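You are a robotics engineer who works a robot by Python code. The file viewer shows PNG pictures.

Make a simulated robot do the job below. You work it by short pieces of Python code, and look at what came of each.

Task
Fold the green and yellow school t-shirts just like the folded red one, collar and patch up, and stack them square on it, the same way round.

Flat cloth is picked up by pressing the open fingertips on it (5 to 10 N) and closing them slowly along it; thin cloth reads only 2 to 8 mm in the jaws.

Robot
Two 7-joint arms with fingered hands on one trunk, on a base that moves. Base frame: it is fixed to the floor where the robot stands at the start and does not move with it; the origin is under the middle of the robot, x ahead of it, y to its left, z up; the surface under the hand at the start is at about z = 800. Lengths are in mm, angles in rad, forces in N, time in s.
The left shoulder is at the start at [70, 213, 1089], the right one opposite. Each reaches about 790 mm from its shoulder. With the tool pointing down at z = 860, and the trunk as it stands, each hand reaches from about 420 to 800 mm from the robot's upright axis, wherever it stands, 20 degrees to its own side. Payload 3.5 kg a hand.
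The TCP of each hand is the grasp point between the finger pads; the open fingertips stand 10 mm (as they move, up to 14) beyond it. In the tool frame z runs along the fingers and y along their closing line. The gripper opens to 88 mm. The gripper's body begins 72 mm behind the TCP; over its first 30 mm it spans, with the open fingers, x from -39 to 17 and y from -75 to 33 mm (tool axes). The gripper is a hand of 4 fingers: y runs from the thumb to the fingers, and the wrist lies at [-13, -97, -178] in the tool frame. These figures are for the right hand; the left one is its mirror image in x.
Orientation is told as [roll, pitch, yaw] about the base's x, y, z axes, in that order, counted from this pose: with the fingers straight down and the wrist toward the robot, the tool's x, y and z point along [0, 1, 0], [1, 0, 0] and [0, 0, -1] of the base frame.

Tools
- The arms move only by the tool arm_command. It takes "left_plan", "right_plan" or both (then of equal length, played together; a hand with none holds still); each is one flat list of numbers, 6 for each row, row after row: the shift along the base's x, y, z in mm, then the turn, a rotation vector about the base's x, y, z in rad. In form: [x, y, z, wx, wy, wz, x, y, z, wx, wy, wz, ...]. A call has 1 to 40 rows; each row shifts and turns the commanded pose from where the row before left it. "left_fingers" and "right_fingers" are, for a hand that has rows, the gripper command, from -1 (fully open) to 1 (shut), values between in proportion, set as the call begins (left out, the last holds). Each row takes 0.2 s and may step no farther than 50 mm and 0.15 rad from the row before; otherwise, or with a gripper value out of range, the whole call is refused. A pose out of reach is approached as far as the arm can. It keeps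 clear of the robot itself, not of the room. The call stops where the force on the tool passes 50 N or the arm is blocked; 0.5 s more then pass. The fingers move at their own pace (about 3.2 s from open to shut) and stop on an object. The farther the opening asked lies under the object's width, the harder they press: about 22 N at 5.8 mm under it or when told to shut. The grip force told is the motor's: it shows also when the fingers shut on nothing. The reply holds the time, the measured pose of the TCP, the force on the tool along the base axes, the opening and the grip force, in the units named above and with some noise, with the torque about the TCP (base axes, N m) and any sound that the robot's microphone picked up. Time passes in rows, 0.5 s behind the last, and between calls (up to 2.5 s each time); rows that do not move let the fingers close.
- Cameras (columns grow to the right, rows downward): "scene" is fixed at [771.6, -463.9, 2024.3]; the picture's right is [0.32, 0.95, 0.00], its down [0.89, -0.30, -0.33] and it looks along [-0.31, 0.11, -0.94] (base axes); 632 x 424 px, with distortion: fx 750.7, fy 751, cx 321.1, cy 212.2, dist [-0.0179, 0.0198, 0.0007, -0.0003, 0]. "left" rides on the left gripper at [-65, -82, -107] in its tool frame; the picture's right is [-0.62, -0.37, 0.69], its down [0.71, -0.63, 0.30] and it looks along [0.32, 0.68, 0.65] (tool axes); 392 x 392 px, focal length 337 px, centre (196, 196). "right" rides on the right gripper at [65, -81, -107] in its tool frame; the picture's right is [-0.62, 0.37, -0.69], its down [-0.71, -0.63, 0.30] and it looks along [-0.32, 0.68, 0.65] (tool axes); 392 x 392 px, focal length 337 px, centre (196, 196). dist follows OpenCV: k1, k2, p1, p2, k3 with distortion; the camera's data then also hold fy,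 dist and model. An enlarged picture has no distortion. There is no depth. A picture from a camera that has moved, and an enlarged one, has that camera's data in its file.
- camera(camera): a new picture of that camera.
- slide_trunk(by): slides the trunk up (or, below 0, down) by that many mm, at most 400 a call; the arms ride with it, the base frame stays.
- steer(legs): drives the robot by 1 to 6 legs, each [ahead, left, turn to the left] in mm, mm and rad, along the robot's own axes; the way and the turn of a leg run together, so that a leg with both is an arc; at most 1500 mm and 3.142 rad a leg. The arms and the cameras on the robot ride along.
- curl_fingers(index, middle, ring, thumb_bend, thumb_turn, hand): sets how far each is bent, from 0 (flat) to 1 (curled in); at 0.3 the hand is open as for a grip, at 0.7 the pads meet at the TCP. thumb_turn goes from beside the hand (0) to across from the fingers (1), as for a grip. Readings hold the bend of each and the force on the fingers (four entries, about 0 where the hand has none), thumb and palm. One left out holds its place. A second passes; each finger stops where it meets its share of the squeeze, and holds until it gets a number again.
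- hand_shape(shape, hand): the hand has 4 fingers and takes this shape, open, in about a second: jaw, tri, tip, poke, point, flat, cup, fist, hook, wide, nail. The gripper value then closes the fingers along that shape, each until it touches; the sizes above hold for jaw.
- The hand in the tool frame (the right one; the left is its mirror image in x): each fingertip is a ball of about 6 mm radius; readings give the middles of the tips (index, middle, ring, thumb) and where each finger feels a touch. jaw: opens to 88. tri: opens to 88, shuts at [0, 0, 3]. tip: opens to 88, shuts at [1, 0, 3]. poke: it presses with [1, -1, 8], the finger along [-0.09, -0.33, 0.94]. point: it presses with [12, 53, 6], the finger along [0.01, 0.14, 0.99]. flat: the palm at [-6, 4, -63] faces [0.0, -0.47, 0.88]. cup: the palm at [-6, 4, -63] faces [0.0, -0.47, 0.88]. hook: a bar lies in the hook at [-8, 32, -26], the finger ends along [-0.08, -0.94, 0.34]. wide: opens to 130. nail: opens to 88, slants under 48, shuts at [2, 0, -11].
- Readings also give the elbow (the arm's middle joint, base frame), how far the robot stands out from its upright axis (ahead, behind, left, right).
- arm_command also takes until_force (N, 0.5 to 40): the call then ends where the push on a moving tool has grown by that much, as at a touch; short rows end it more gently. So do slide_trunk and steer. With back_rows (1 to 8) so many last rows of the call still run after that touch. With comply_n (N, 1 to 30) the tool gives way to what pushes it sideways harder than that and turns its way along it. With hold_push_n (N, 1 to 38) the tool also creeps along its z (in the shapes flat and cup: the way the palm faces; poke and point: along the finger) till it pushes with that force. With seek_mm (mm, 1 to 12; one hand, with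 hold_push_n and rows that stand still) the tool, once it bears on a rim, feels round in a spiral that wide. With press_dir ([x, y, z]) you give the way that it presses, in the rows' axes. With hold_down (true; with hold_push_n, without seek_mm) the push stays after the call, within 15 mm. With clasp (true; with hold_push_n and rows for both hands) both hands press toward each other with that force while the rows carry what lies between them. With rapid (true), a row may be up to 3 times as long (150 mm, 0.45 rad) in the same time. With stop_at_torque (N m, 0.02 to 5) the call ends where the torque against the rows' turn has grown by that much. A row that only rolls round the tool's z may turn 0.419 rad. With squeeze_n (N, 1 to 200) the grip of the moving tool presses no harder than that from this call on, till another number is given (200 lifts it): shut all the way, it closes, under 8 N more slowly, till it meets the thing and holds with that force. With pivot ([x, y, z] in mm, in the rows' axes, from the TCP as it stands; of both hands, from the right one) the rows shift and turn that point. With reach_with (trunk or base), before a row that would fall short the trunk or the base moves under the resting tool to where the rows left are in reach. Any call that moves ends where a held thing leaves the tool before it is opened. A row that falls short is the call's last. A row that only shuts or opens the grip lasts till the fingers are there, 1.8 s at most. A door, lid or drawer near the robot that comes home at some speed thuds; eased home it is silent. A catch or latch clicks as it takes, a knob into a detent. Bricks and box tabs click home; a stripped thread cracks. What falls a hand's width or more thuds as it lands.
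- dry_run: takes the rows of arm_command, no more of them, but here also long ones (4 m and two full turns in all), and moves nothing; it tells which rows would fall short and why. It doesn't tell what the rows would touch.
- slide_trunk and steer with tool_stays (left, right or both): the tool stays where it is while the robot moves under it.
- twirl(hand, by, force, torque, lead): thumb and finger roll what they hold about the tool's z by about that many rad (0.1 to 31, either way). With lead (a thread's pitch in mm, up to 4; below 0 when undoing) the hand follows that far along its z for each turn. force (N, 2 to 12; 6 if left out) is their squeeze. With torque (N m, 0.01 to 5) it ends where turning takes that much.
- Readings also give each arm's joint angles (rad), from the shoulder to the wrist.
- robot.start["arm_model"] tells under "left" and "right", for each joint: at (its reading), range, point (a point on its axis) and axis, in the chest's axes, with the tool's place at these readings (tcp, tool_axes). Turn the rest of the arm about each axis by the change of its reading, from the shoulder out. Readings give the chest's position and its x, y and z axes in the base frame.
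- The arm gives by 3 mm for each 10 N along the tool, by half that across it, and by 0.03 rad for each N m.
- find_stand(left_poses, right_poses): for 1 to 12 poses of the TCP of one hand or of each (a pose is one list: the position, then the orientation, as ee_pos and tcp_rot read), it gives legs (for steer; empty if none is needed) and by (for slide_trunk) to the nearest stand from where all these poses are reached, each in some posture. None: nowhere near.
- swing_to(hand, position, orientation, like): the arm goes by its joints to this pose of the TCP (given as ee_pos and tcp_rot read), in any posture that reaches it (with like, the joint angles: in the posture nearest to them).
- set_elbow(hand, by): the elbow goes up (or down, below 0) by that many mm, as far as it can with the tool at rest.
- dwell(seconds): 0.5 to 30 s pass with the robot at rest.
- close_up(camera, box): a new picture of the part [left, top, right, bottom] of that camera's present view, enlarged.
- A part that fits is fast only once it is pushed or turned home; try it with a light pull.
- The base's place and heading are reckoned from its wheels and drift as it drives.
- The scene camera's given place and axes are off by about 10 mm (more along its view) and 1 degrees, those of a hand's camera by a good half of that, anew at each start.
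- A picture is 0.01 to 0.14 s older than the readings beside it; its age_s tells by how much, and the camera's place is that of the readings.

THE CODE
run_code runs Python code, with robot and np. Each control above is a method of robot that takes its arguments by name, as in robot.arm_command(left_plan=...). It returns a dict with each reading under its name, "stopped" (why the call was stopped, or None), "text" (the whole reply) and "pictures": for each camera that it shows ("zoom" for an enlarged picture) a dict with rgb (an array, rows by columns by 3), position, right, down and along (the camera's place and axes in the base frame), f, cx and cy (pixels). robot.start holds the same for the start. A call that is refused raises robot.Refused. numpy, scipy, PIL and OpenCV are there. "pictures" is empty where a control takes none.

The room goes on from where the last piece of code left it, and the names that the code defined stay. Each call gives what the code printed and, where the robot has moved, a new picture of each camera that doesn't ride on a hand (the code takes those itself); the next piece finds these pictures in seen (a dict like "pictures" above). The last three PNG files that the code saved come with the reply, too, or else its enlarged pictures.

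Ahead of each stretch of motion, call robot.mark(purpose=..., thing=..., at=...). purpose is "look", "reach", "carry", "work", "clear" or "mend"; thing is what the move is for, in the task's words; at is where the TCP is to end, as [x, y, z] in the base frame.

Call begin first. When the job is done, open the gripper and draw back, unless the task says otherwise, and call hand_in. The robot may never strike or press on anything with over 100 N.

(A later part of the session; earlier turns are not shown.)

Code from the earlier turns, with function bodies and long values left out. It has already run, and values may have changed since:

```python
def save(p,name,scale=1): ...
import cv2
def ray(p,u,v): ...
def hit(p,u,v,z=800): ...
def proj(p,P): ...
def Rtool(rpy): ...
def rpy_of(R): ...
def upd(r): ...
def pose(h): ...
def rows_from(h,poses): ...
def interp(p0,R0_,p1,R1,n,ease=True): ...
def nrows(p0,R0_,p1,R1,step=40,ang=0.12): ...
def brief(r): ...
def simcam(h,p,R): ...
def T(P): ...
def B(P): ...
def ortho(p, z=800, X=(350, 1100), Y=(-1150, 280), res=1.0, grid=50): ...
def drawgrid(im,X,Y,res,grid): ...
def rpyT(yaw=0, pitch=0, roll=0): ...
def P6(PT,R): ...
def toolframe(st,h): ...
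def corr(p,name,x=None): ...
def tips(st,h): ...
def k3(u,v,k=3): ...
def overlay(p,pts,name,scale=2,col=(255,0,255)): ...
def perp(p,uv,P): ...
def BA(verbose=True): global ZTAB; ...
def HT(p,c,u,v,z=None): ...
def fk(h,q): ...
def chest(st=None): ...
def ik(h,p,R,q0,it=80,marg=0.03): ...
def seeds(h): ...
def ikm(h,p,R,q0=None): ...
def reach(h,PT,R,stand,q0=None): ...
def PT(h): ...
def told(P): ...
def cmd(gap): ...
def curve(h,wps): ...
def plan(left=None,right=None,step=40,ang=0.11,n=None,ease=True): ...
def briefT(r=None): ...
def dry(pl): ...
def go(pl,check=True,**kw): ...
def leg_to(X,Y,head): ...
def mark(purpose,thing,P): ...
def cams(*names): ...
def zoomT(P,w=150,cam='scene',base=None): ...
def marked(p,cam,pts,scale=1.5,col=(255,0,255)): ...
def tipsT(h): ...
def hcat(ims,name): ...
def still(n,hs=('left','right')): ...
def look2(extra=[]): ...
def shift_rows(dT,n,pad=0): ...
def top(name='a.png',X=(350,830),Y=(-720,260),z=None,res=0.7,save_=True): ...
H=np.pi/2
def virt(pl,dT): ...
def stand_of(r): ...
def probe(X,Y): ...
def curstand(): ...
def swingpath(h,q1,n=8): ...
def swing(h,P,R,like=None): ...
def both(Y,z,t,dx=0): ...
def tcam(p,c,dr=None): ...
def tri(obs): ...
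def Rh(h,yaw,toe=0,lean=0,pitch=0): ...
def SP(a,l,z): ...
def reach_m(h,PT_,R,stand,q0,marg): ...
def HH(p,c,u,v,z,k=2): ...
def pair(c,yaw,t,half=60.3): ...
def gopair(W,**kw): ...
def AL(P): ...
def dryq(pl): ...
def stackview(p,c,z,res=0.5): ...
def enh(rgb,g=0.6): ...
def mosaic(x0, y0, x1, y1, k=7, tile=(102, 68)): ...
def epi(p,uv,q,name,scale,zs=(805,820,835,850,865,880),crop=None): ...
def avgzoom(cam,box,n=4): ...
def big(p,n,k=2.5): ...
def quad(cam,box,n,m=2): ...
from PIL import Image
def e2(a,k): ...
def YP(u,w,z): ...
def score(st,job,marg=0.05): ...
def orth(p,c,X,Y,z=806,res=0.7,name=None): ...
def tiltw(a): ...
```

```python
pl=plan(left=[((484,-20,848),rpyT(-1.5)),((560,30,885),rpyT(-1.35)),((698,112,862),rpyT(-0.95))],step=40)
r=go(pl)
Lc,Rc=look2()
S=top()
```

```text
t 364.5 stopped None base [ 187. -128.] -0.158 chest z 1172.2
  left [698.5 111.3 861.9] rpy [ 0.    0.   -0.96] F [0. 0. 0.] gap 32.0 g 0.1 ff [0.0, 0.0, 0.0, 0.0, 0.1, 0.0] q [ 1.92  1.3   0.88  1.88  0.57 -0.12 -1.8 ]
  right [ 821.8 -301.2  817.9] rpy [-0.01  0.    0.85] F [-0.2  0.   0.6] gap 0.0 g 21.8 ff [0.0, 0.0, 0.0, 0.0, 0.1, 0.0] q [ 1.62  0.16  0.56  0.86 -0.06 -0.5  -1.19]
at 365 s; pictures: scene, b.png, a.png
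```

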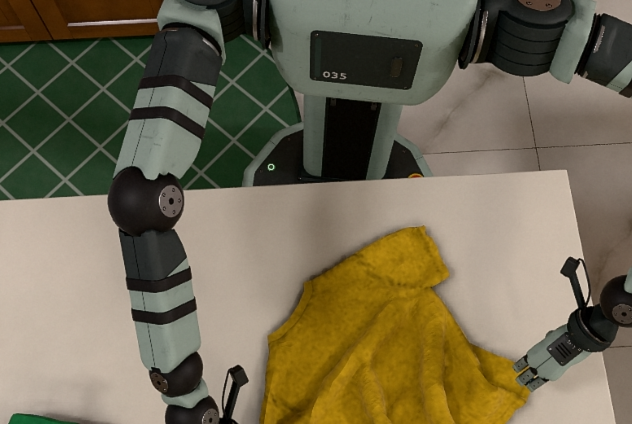

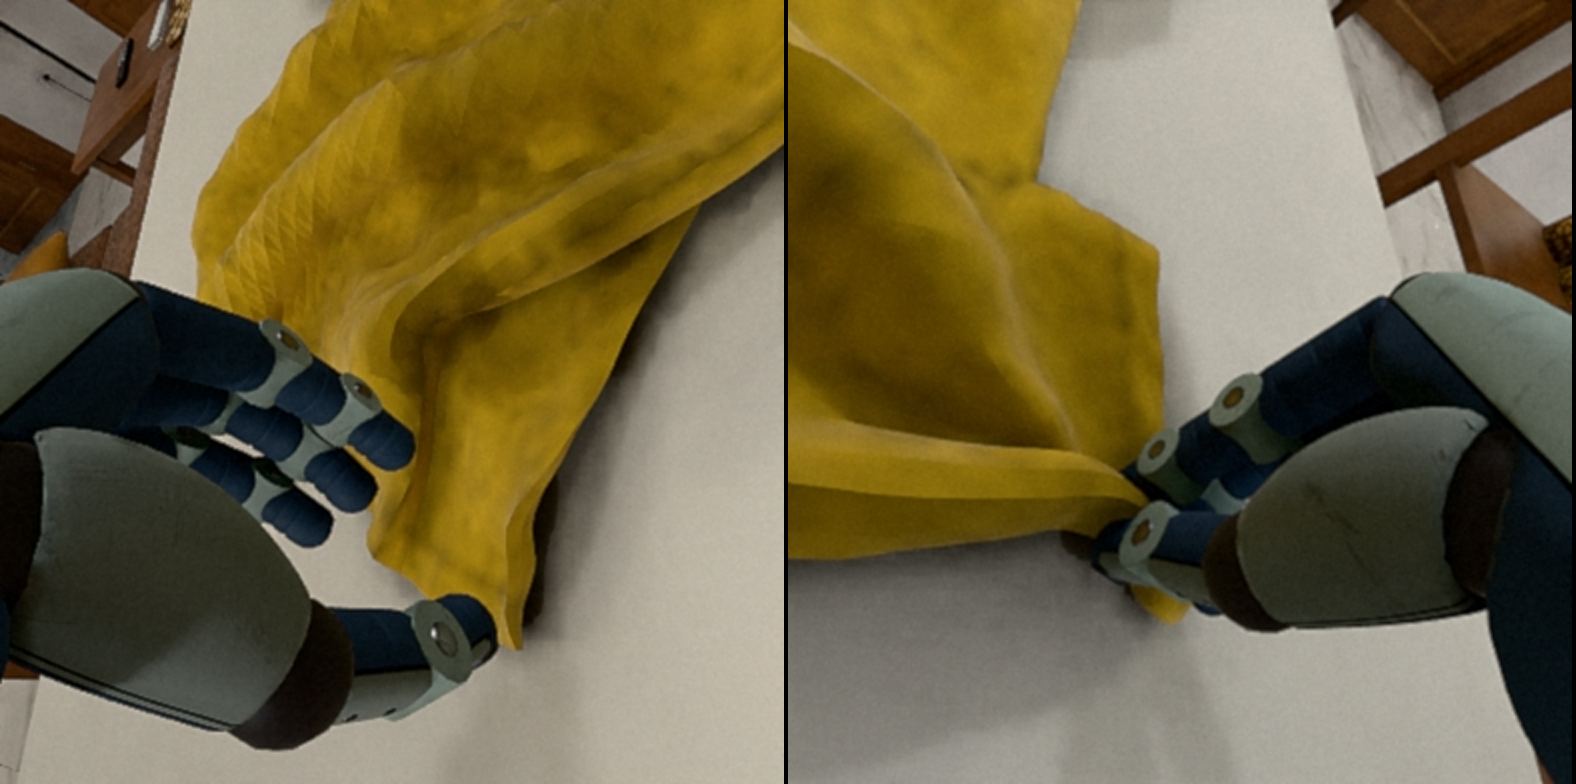

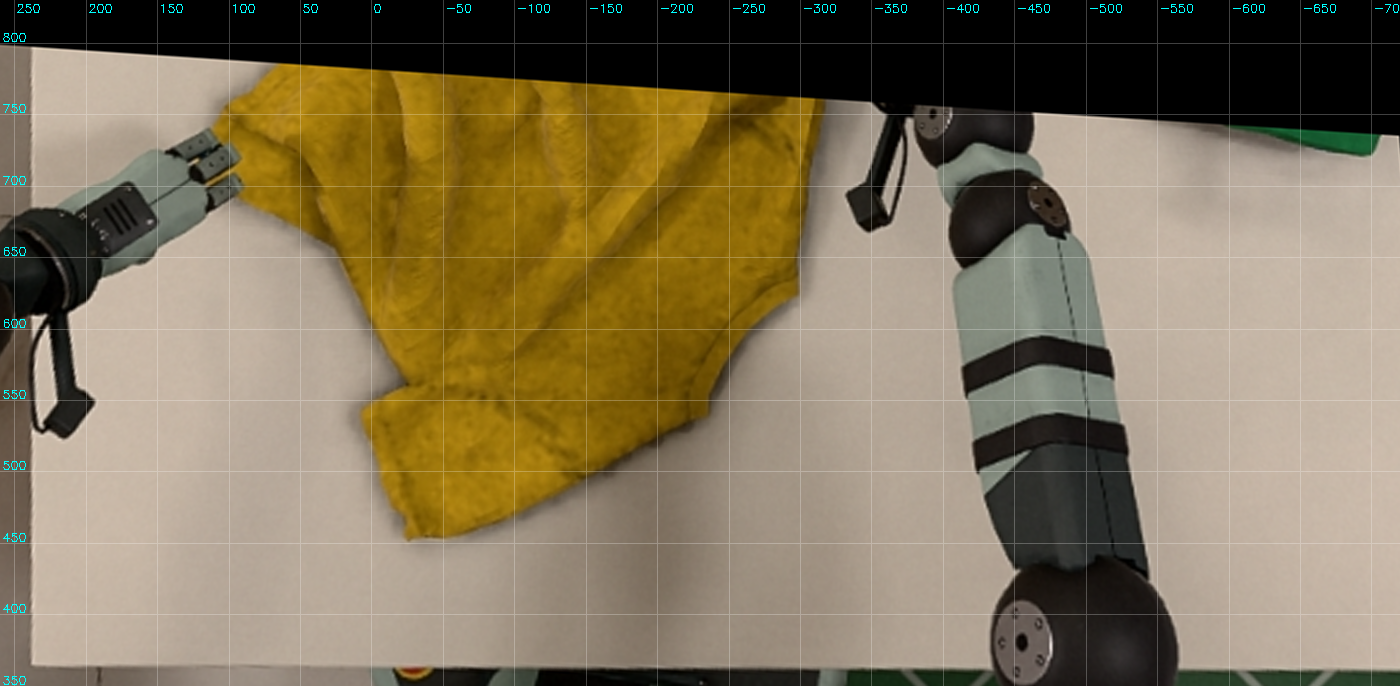

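```python
c=HH(Lc,'left',520,648,808);e=HH(Lc,'left',533,520,808);print(c.round(),e.round(),HH(Lc,'left',372,555,808).round())
d=(e-c)/np.linalg.norm(e-c);yw=-0.65;yd=np.array([np.cos(yw),np.sin(yw),0])
P=c+14*d+11*yd;print(P.round())
mark('reach','yellow t-shirt',(P[0],P[1],812))
r=go(plan(left=[((P[0],P[1],840),rpyT(yw)),((P[0],P[1],818),rpyT(yw))],step=20),left_fingers=cmd(24))
r=go(still(6,('left',)),check=False,hold_push_n=7)
r=go({'left_plan':shift_rows(7*yd,3,5)},check=False,hold_push_n=7,left_fingers=1)
mark('work','yellow t-shirt',(706,160,826))
r=go(plan(left=[((P[0]+4,P[1],826),None),((706,158,828),rpyT(-0.75))],step=14))
Lc,Rc=look2()
S=top()
```

```text
[705. 133. 808.] [700. 100. 808.] [762. 106. 808.]
[711. 112. 808.]
t 366.0 stopped None base [ 187. -128.] -0.158 chest z 1172.2
  left [711.5 112.7 817.8] rpy [-0.    0.01 -0.65] F [-0.2  0.6 -0.5] gap 23.5 g 0.0 ff [0.0, 0.0, 0.0, 0.0, 0.0, 0.0] q [ 1.77  1.25  0.85  1.88  0.4   0.14 -1.56]
  right [ 822.  -301.2  817.8] rpy [-0.    0.    0.85] F [-0.3  0.1  0.6] gap 0.0 g 22.0 ff [0.0, 0.1, 0.0, 0.0, 0.0, 0.1] q [ 1.62  0.16  0.56  0.86 -0.06 -0.5  -1.19]
t 367.7 stopped None base [ 187. -128.] -0.158 chest z 1172.3
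  left [712.8 111.4 811.6] rpy [-0.   -0.   -0.65] F [-0.6  1.6  8.4] gap 22.8 g 0.1 ff [0.0, 0.0, 0.1, 0.0, 0.1, 0.1] q [ 1.75  1.24  0.84  1.86  0.35  0.14 -1.57]
  right [ 821.3 -301.2  818.2] rpy [-0.01  0.    0.85] F [-0.2  0.2  0.4] gap 0.0 g 22.0 ff [0.0, 0.0, 0.0, 0.0, 0.0, 0.0] q [ 1.62  0.16  0.56  0.86 -0.05 -0.5  -1.19]
t 369.8 stopped None base [ 187. -128.] -0.158 chest z 1172.3
  left [718.1 107.3 811.6] rpy [-0.   -0.   -0.64] F [0.3 0.5 7.2] gap 0.0 g 22.4 ff [0.0, 0.1, 0.0, 0.0, 0.1, 0.1] q [ 1.74  1.21  0.85  1.85  0.36  0.15 -1.55]
  right [ 821.5 -301.2  818.3] rpy [-0.01  0.    0.85] F [-0.3  0.3  0.3] gap 0.0 g 21.7 ff [0.0, 0.0, 0.1, 0.0, 0.0, 0.0] q [ 1.62  0.16  0.56  0.86 -0.05 -0.5  -1.19]
t 371.4 stopped None base [ 187. -128.] -0.158 chest z 1172.2
  left [704.9 158.6 823.9] rpy [ 0.    0.   -0.75] F [ 0.5 -1.8 -0.3] gap 0.0 g 21.6 ff [0.0, 0.0, 0.0, 0.0, 0.0, 0.0] q [ 1.86  1.36  0.8   1.81  0.44 -0.05 -1.76]
  right [ 821.8 -300.6  818. ] rpy [-0.    0.    0.85] F [-0.9  1.8  0.4] gap 0.0 g 21.8 ff [0.1, 0.0, 0.0, 0.0, 0.0, 0.1] q [ 1.62  0.16  0.56  0.86 -0.06 -0.5  -1.19]
at 372 s; pictures: scene, b.png, a.png
```

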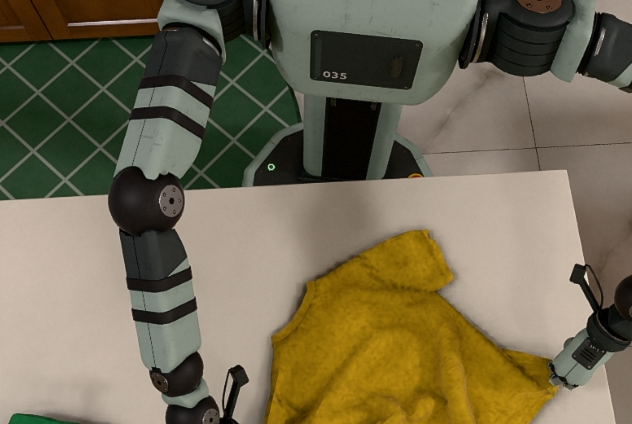

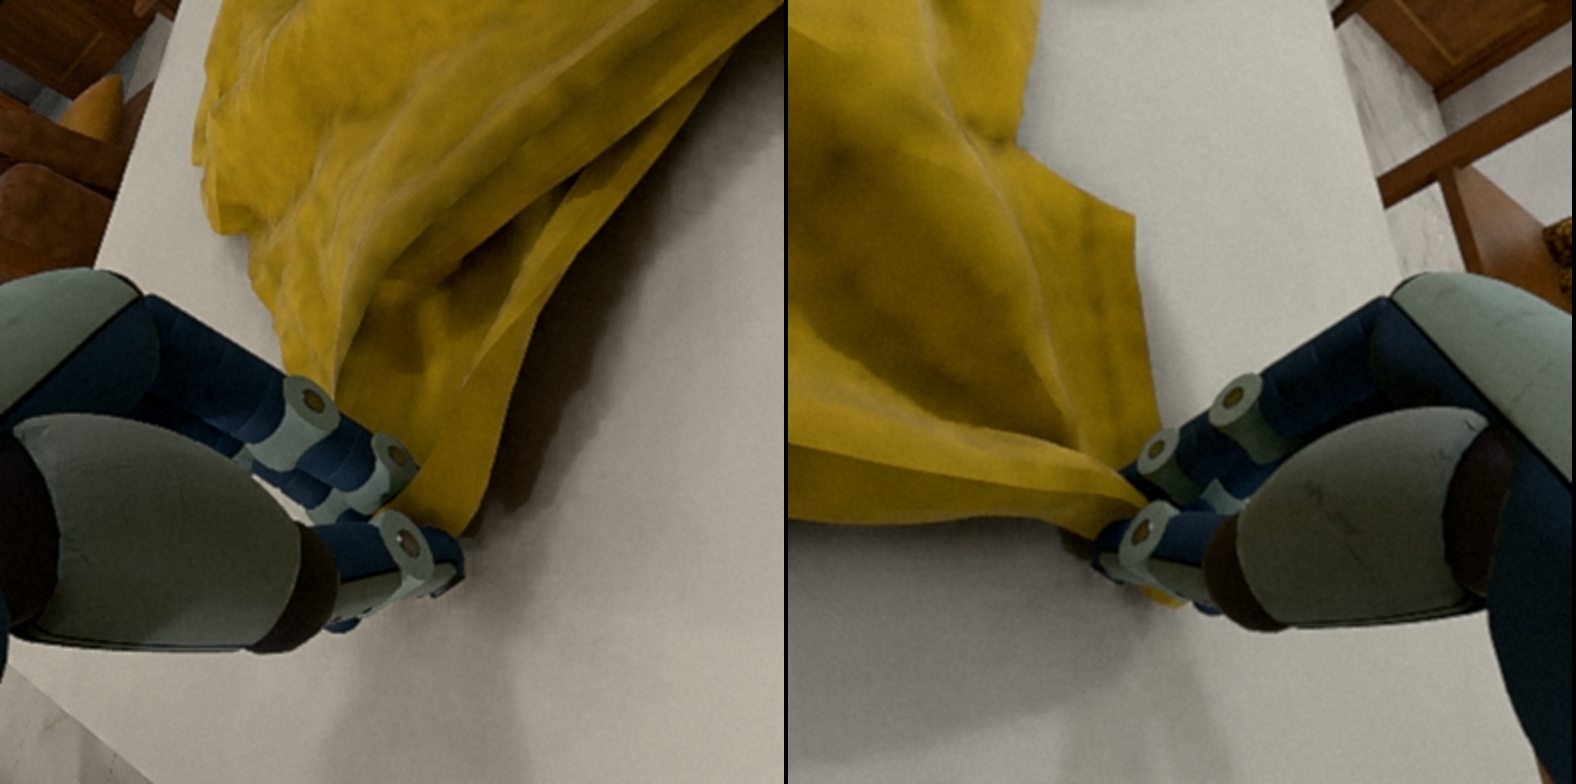

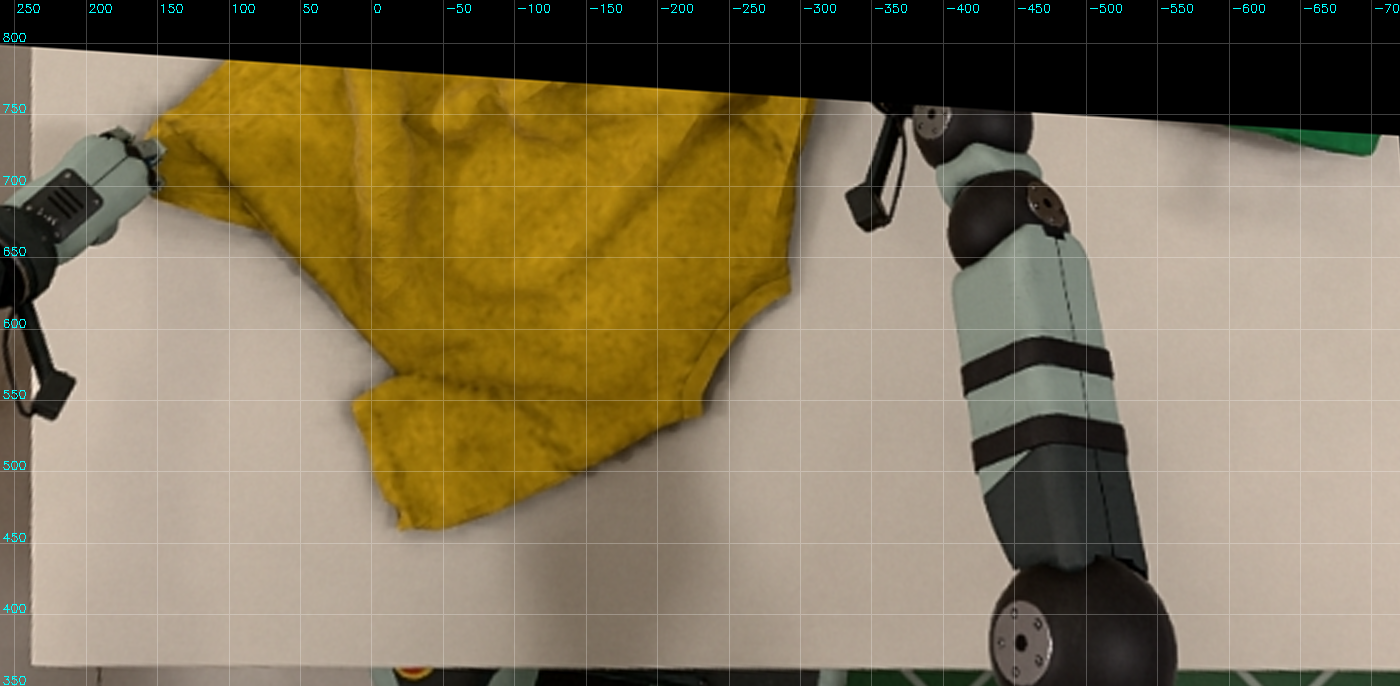

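```python
mark('work','yellow t-shirt',(707,148,817))
r=go(plan(left=[((707,147,817),rpyT(-0.75,-0.1))],step=8))
mark('reach','yellow t-shirt',(895,0,870))
r=go({'left_plan':shift_rows((-9,8,0),4,1)},check=False,left_fingers=cmd(32))
r=go(plan(left=[((700,155,850),None),((760,110,900),rpyT(-0.7))],step=35))
Lc,Rc=look2()
S=top()
```

```text
t 372.2 stopped None base [ 187. -128.] -0.158 chest z 1172.2
  left [707.2 147.7 817.4] rpy [-0.   -0.09 -0.75] F [ 0.  -0.8 -0.4] gap 0.0 g 22.1 ff [0.0, 0.0, 0.0, 0.0, 0.0, 0.0] q [ 1.78  1.38  0.8   1.82  0.28 -0.05 -1.79]
  right [ 821.9 -301.2  818.2] rpy [-0.01  0.    0.85] F [-0.6  1.2  0.5] gap 0.0 g 21.9 ff [0.0, 0.1, 0.0, 0.1, 0.0, 0.0] q [ 1.62  0.16  0.56  0.86 -0.06 -0.5  -1.19]
t 373.3 stopped None base [ 187. -128.] -0.158 chest z 1172.2
  left [697.9 154.6 817.4] rpy [-0.   -0.09 -0.76] F [ 0.1  0.3 -0.1] gap 32.9 g 0.1 ff [0.0, 0.0, 0.1, 0.0, 0.0, 0.1] q [ 1.8   1.42  0.79  1.84  0.3  -0.05 -1.82]
  right [ 821.8 -301.5  818. ] rpy [-0.01  0.    0.85] F [-0.3  0.2  0.6] gap 0.0 g 22.0 ff [0.0, 0.1, 0.0, 0.1, 0.0, 0.0] q [ 1.62  0.16  0.56  0.86 -0.06 -0.5  -1.19]
t 374.9 stopped None base [ 187. -128.] -0.158 chest z 1172.6
  left [760.4 110.  900.6] rpy [ 0.   -0.01 -0.7 ] F [-0.4  0.7 -0.4] gap 32.7 g 0.1 ff [0.1, 0.0, 0.1, 0.0, 0.0, 0.1] q [ 1.96  1.18  0.94  1.77  0.62 -0.04 -1.52]
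  right [ 821.7 -301.1  818.4] rpy [-0.01  0.    0.85] F [-0.3  0.2  0.8] gap 0.0 g 22.1 ff [0.0, 0.0, 0.0, 0.1, 0.0, 0.0] q [ 1.62  0.16  0.56  0.87 -0.05 -0.49 -1.19]
at 375 s; pictures: scene, b.png, a.png
```

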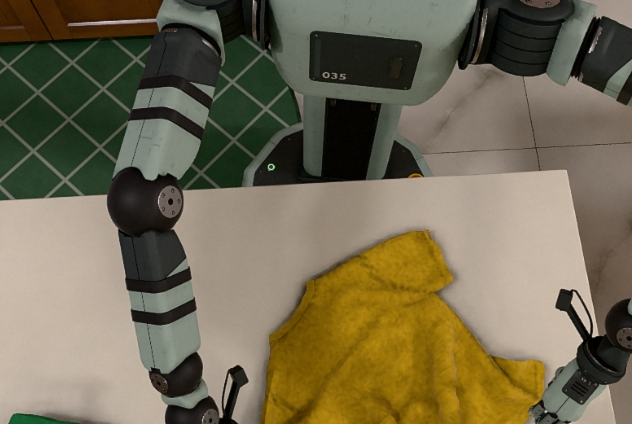

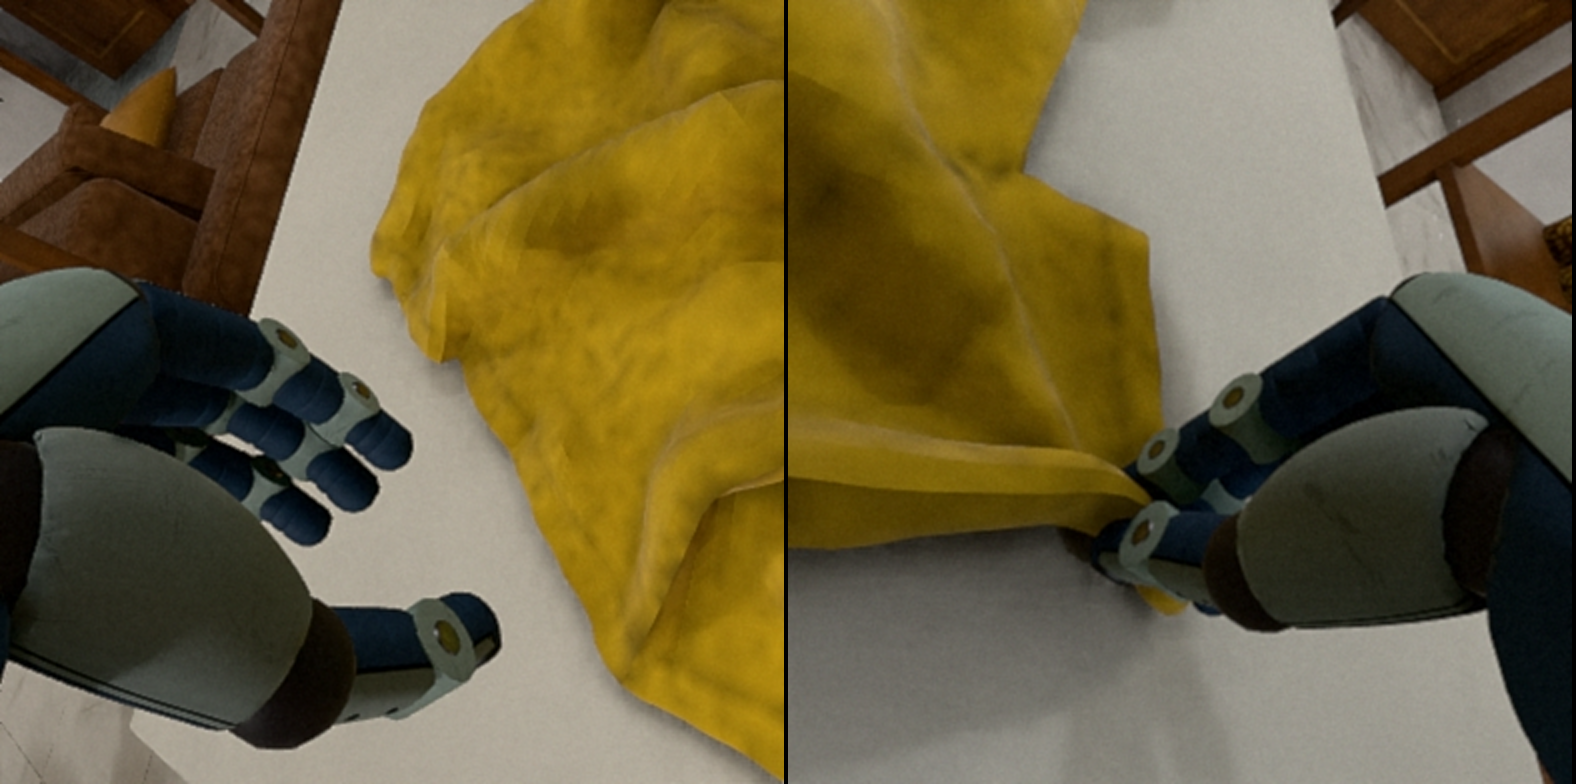

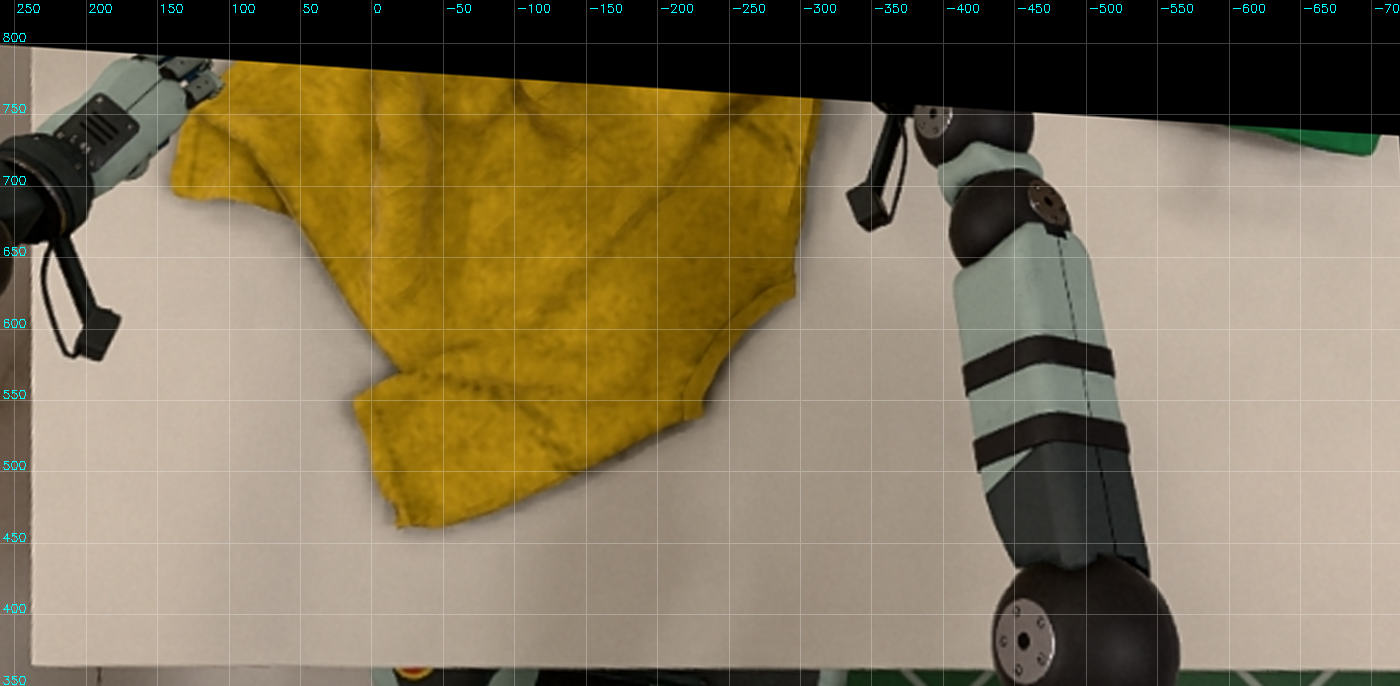

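```python
def fuse(items,X,Y,z=808,res=0.7,name='a.png'):
    out=None
    for p,c in items:
        im=ortho(tcam(p,c),z=z,X=X,Y=Y,res=res).astype(np.float32)
        yel=(im[...,0]>90)&(im[...,2]<0.45*im[...,1])
        tab=(im.min(2)>85)&(im.max(2)-im.min(2)<50)
        ok=cv2.morphologyEx((yel|tab).astype(np.uint8),cv2.MORPH_CLOSE,np.ones((3,3)))>0
        if out is None: out=im.copy();have=ok
        else:
            m=ok&~have;out[m]=im[m];have|=ok
    Image.fromarray(out.astype(np.uint8)).save(name)
fuse([(S,'scene'),(Lc,'left'),(Rc,'right')],(420,1000),(-400,240),res=0.6)
zl=avgzoom('left',[170,20,392,242],4);Image.fromarray(e2(zl['rgb'],3)).save('b.png')
zs=avgzoom('scene',[410,290,611,424],4);Image.fromarray(e2(zs['rgb'],2)).save('c.png')
```

```text
at 375 s; pictures: a.png, b.png, c.png
```

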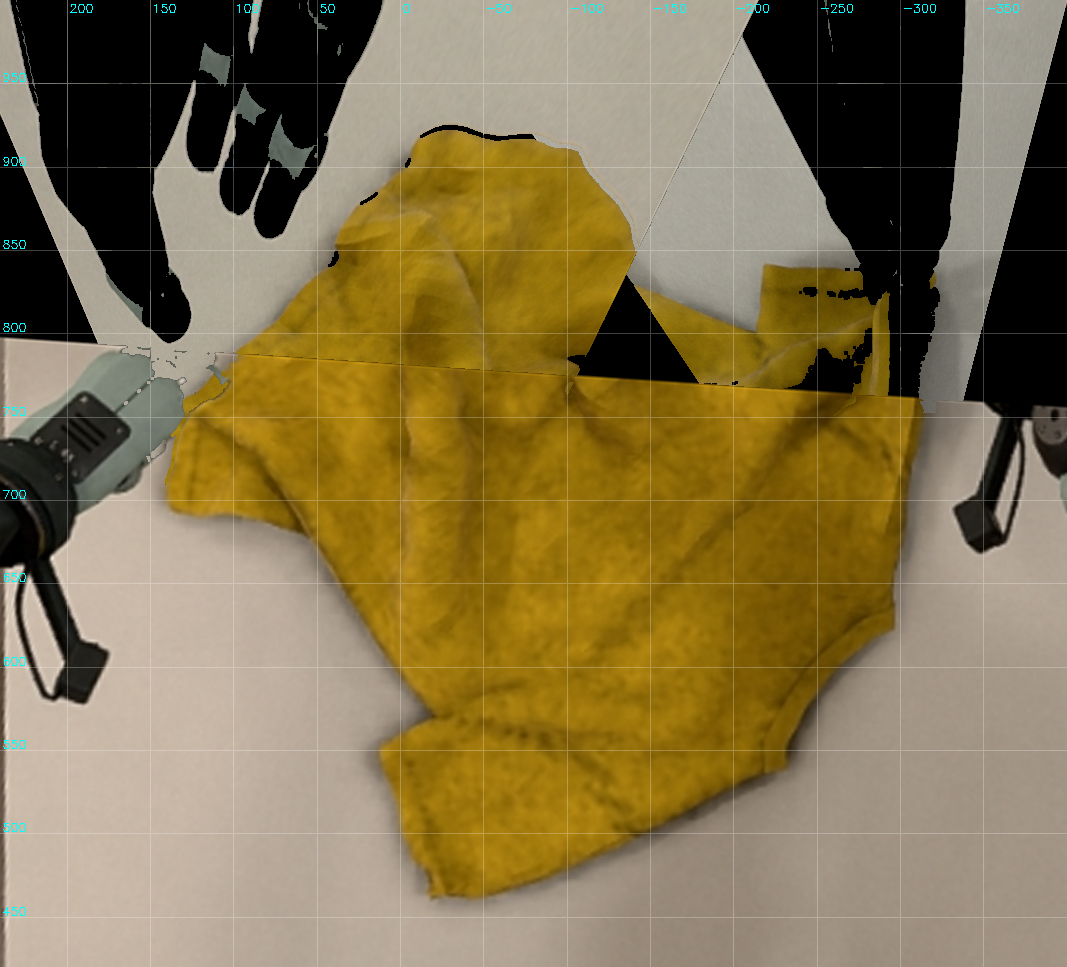

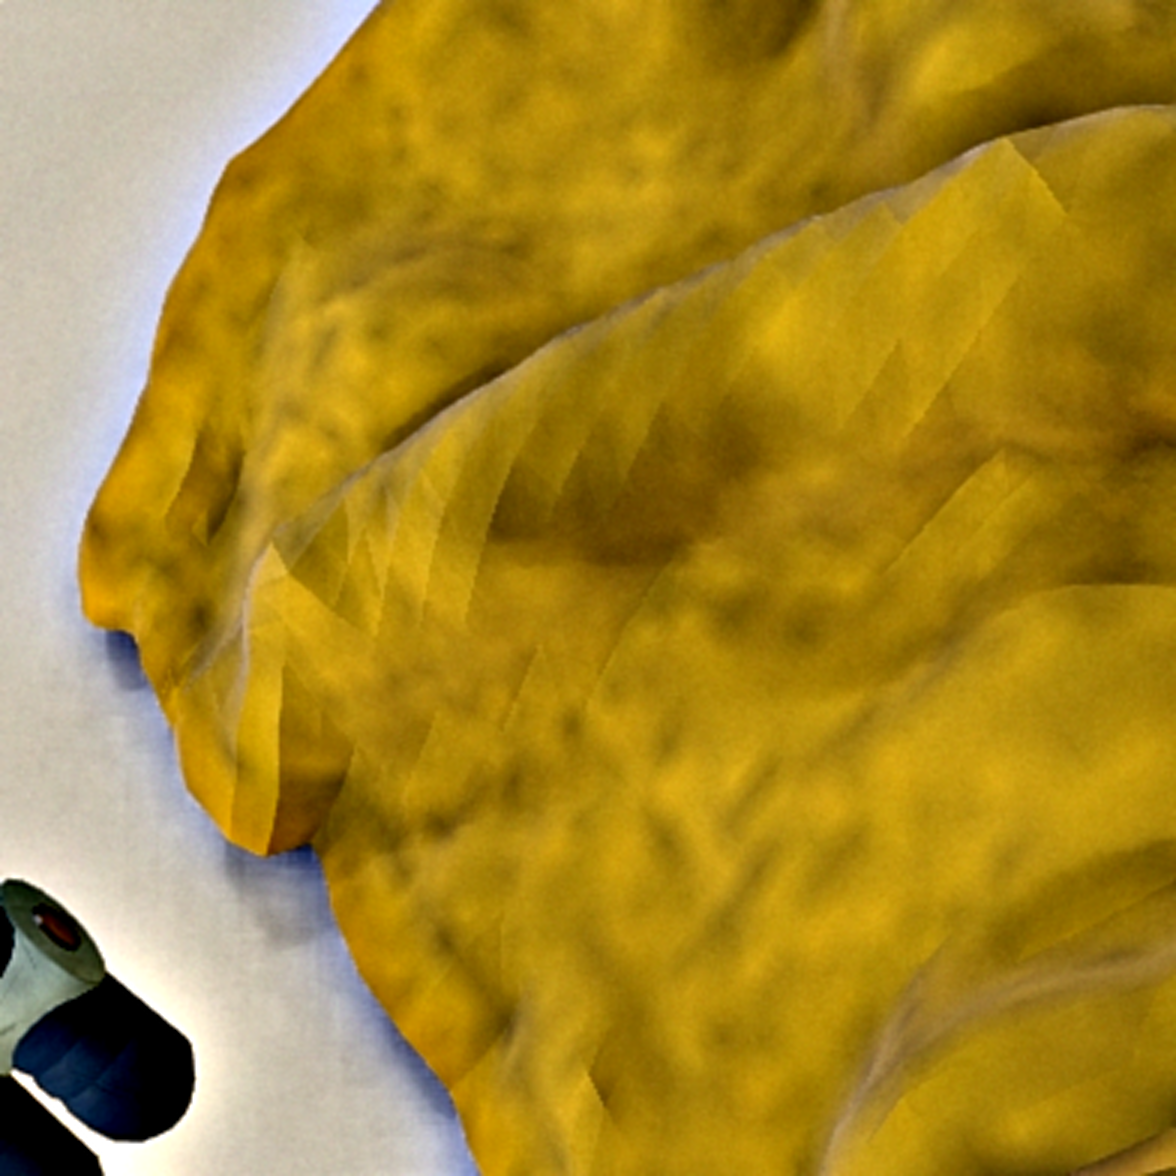

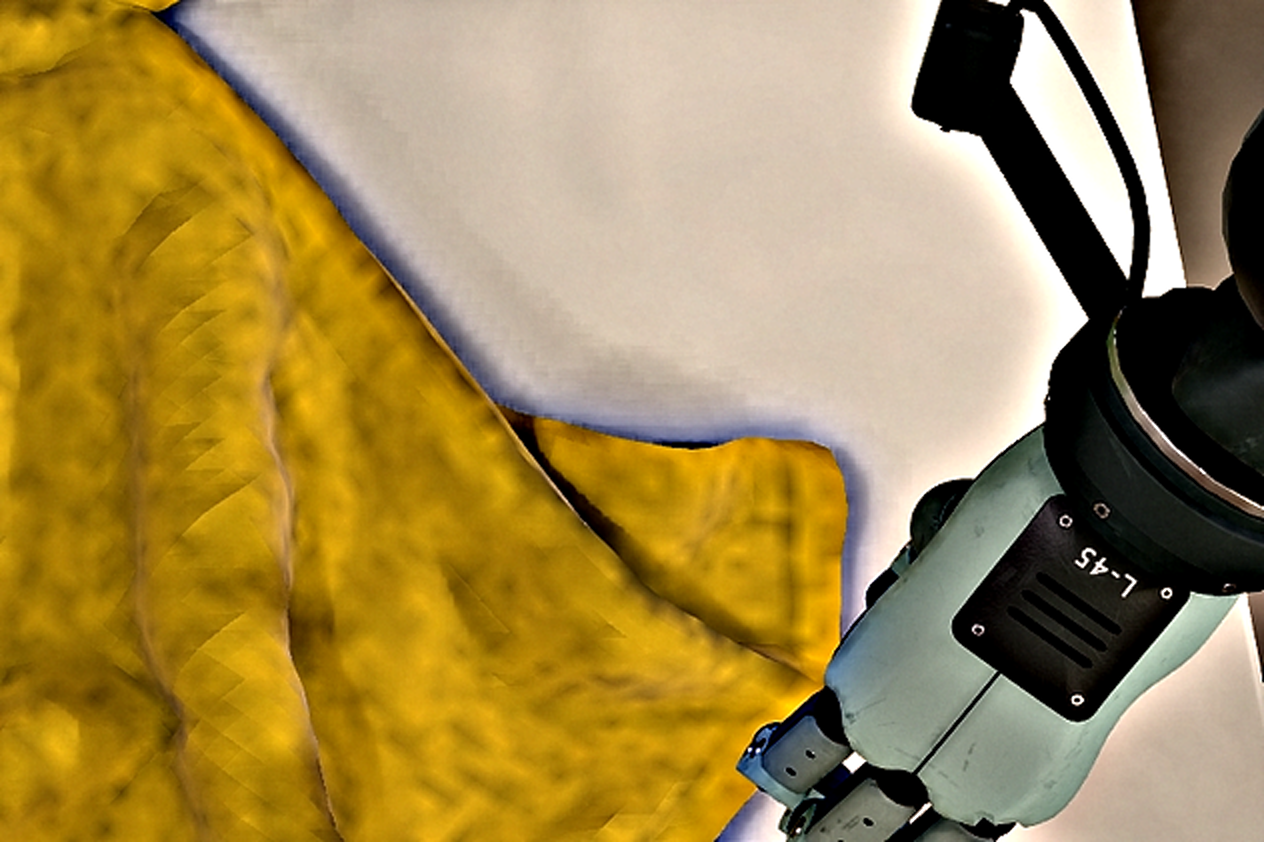

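```python
YA=np.radians(54);uA=np.array([np.cos(YA),np.sin(YA),0]);wA=np.array([np.sin(YA),-np.cos(YA),0]);N0=np.array([583,-264,0.]);WY=YA-H
def UW(P): d=np.array(P,float)-N0;return np.array([d@uA,d@wA,P[2]]).round(1)
mark('reach','yellow t-shirt',(895,-12,868))
r=go(plan(left=[((892,-8,868),rpyT(-0.4))],step=40))
Lc,Rc=look2()
zl=avgzoom('left',[170,130,392,352],4);Image.fromarray(e2(zl['rgb'],3)).save('c.png')
im=orth(Lc,'left',(780,1000),(-220,80),z=808,res=0.3,name='a.png')
```

```text
t 376.6 stopped None base [ 187. -128.] -0.158 chest z 1172.5
  left [891.4  -8.3 868.2] rpy [-0.   0.  -0.4] F [-0.4  0.2  0.2] gap 32.7 g 0.1 ff [0.0, 0.0, 0.0, 0.0, 0.0, 0.0] q [ 1.7   0.54  1.01  1.15  0.56  0.   -1.08]
  right [ 821.8 -301.   818. ] rpy [-0.01  0.    0.85] F [-0.1  0.2  0.3] gap 0.0 g 21.6 ff [0.1, 0.0, 0.0, 0.1, 0.0, 0.1] q [ 1.62  0.16  0.56  0.87 -0.05 -0.49 -1.19]
at 377 s; pictures: scene, b.png, c.png, a.png
```

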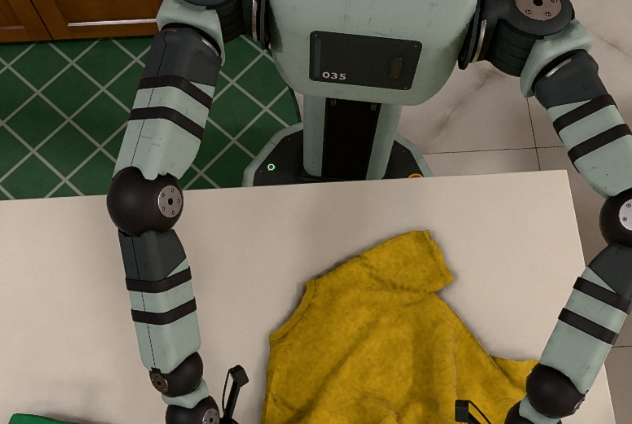

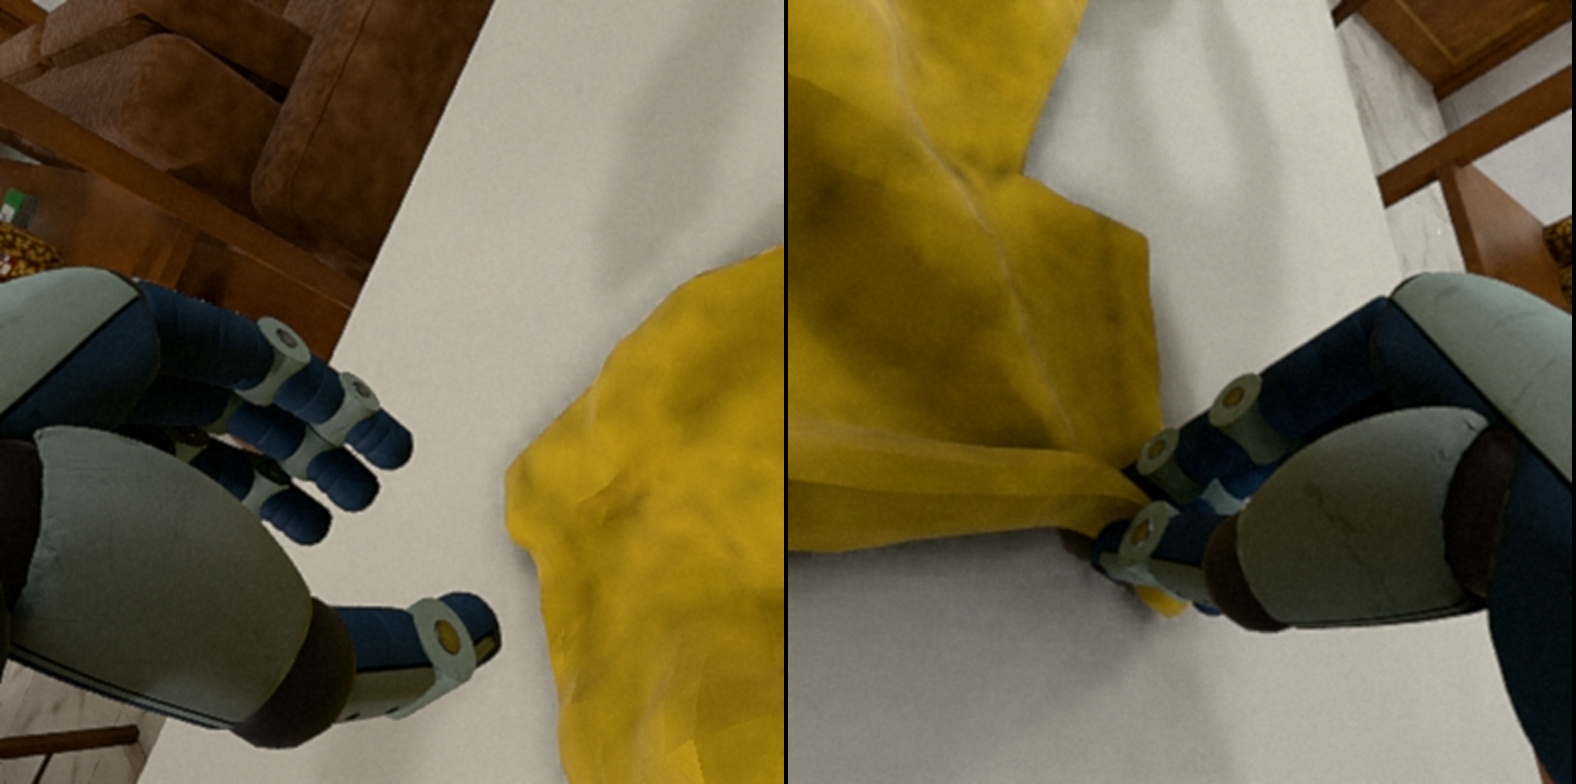

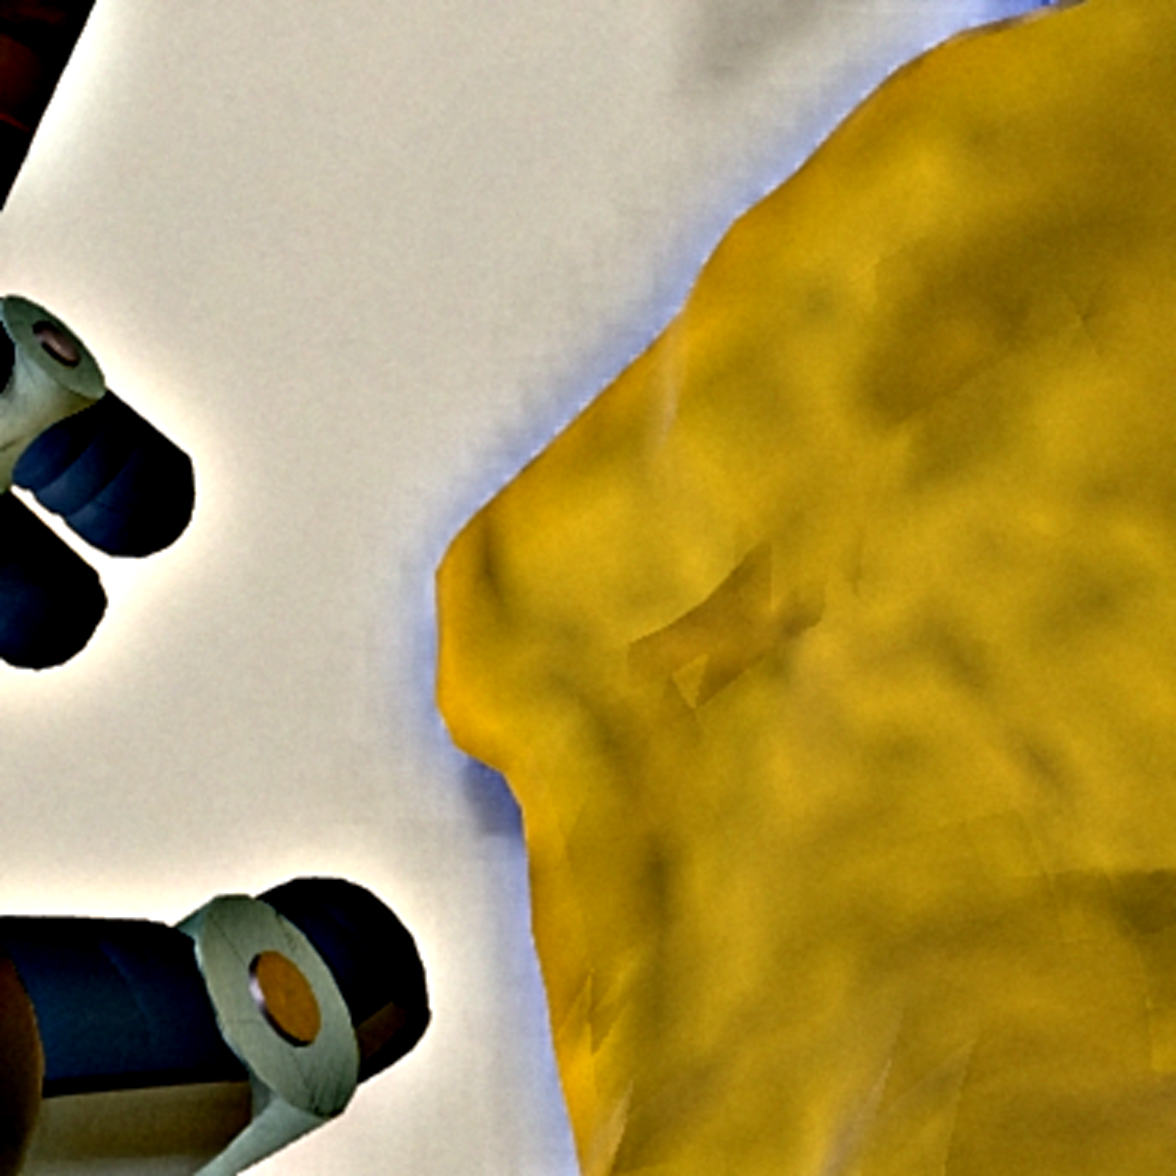

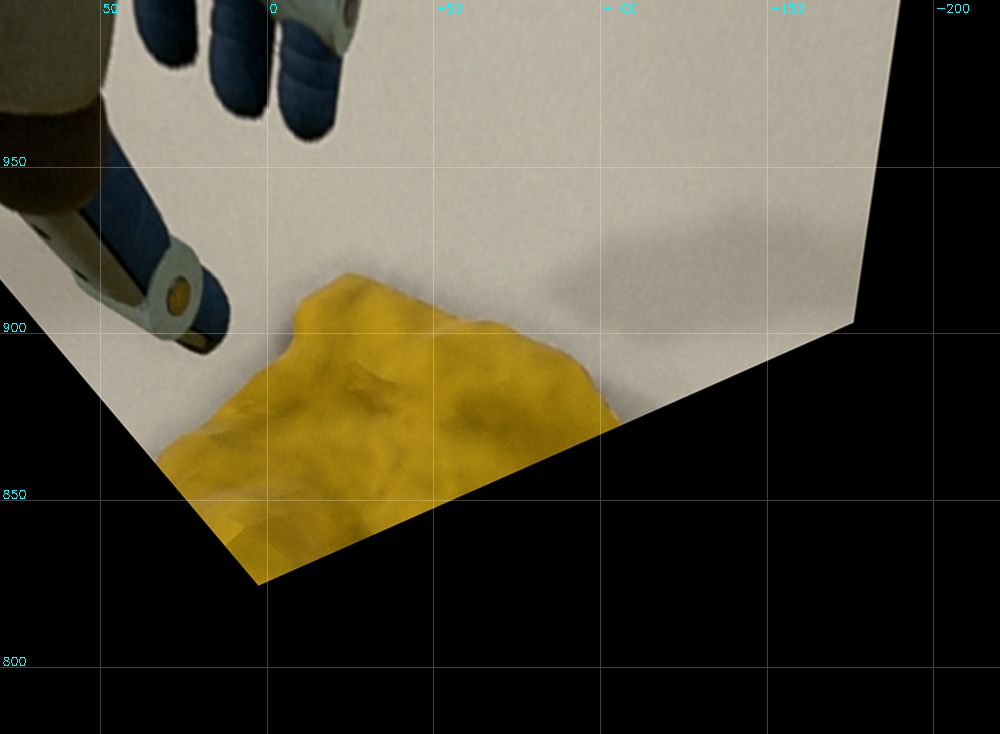

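```python
yw=-0.38;yd=np.array([np.cos(yw),np.sin(yw),0])
mark('reach','yellow t-shirt',(886,-28,812))
r=go(plan(left=[((896,-30,842),rpyT(yw)),((896,-31,819),rpyT(yw))],step=20))
r=go(still(6,('left',)),check=False,hold_push_n=7)
r=go({'left_plan':shift_rows(-9*yd,4,5)},check=False,hold_push_n=7,left_fingers=1)
print(UW(PT('left')),UW(PT('right')))
Lw=[(YP(376,116,832),rpyT(-0.45)),(YP(386,112,852),tiltw(-0.1)@rpyT(-0.55)),(YP(390,85,864),tiltw(-0.25)@rpyT(-0.6)),(YP(390,58,858),tiltw(-0.4)@rpyT(-0.63)),(YP(390,40,842),tiltw(-0.5)@rpyT(-0.63))]
Rw=[(YP(111,203,850),rpyT(0.8)),(YP(112,155,898),tiltw(-0.1)@rpyT(0.7)),(YP(113,85,918),tiltw(-0.2)@rpyT(0.6)),(YP(113,18,895),tiltw(-0.3)@rpyT(0.5)),(YP(113,-28,850),tiltw(-0.35)@rpyT(0.4))]
pl=plan(left=Lw,right=Rw,step=26)
print(dryq(pl))
mark('work','yellow t-shirt',YP(113,-28,850))
r=go(pl)
Lc,Rc=look2()
S=top()
```

```text
t 378.5 stopped None base [ 187. -128.] -0.158 chest z 1172.5
  left [896.5 -29.7 818. ] rpy [-0.    0.   -0.38] F [-0.3 -0.1 -0.3] gap 32.7 g 0.1 ff [0.0, 0.0, 0.0, 0.0, 0.0, 0.1] q [ 1.58  0.43  0.99  1.    0.48  0.01 -1.06]
  right [ 822.1 -301.4  817.8] rpy [-0.01  0.    0.85] F [-0.3  0.2  0.4] gap 0.0 g 21.3 ff [0.0, 0.0, 0.0, 0.0, 0.0, 0.1] q [ 1.62  0.16  0.56  0.87 -0.05 -0.49 -1.19]
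t 380.0 stopped None base [ 187. -128.] -0.158 chest z 1172.7
  left [897.1 -30.5 810.3] rpy [-0.    0.   -0.38] F [-1.6 -0.   7.5] gap 33.1 g 0.0 ff [0.0, 0.0, 0.1, 0.0, 0.1, 0.0] q [ 1.55  0.41  0.98  0.97  0.47 -0.   -1.06]
  right [ 821.3 -301.6  818.4] rpy [-0.01  0.    0.85] F [0.2 0.4 0.4] gap 0.0 g 22.1 ff [0.0, 0.0, 0.0, 0.1, 0.0, 0.0] q [ 1.62  0.16  0.56  0.86 -0.05 -0.49 -1.19]
t 382.1 stopped None base [ 187. -128.] -0.158 chest z 1172.6
  left [888.7 -27.4 811.2] rpy [-0.    0.   -0.38] F [-1.8  0.5  6.4] gap 0.0 g 21.5 ff [0.0, 0.0, 0.0, 0.0, 0.0, 0.0] q [ 1.57  0.45  0.98  1.04  0.47  0.04 -1.06]
  right [ 821.2 -301.2  818.2] rpy [-0.01  0.    0.85] F [-0.   0.1  0.3] gap 0.0 g 22.5 ff [0.1, 0.0, 0.0, 0.0, 0.1, 0.0] q [ 1.62  0.16  0.56  0.86 -0.05 -0.49 -1.19]
[371.1 108.3 811.2] [110.  214.6 818.2]
(True, 'every row is in reach')
t 385.4 stopped None base [ 187. -128.] -0.158 chest z 1172.3
  left [843.7  29.9 837.8] rpy [ 0.   -0.51 -0.63] F [ 0.   0.  -0.2] gap 0.0 g 22.0 ff [0.1, 0.1, 0.0, 0.0, 0.0, 0.0] q [ 1.47  0.95  0.92  1.5  -0.32  0.1  -1.56]
  right [ 627.6 -155.5  850.6] rpy [-0.3  -0.18  0.43] F [-0.4 -0.1  0.3] gap 0.0 g 21.7 ff [0.0, 0.0, 0.0, 0.1, 0.0, 0.0] q [ 1.87 -0.22  0.87  2.01  1.08  0.86  0.04]
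at 386 s; pictures: scene, b.png, a.png
```

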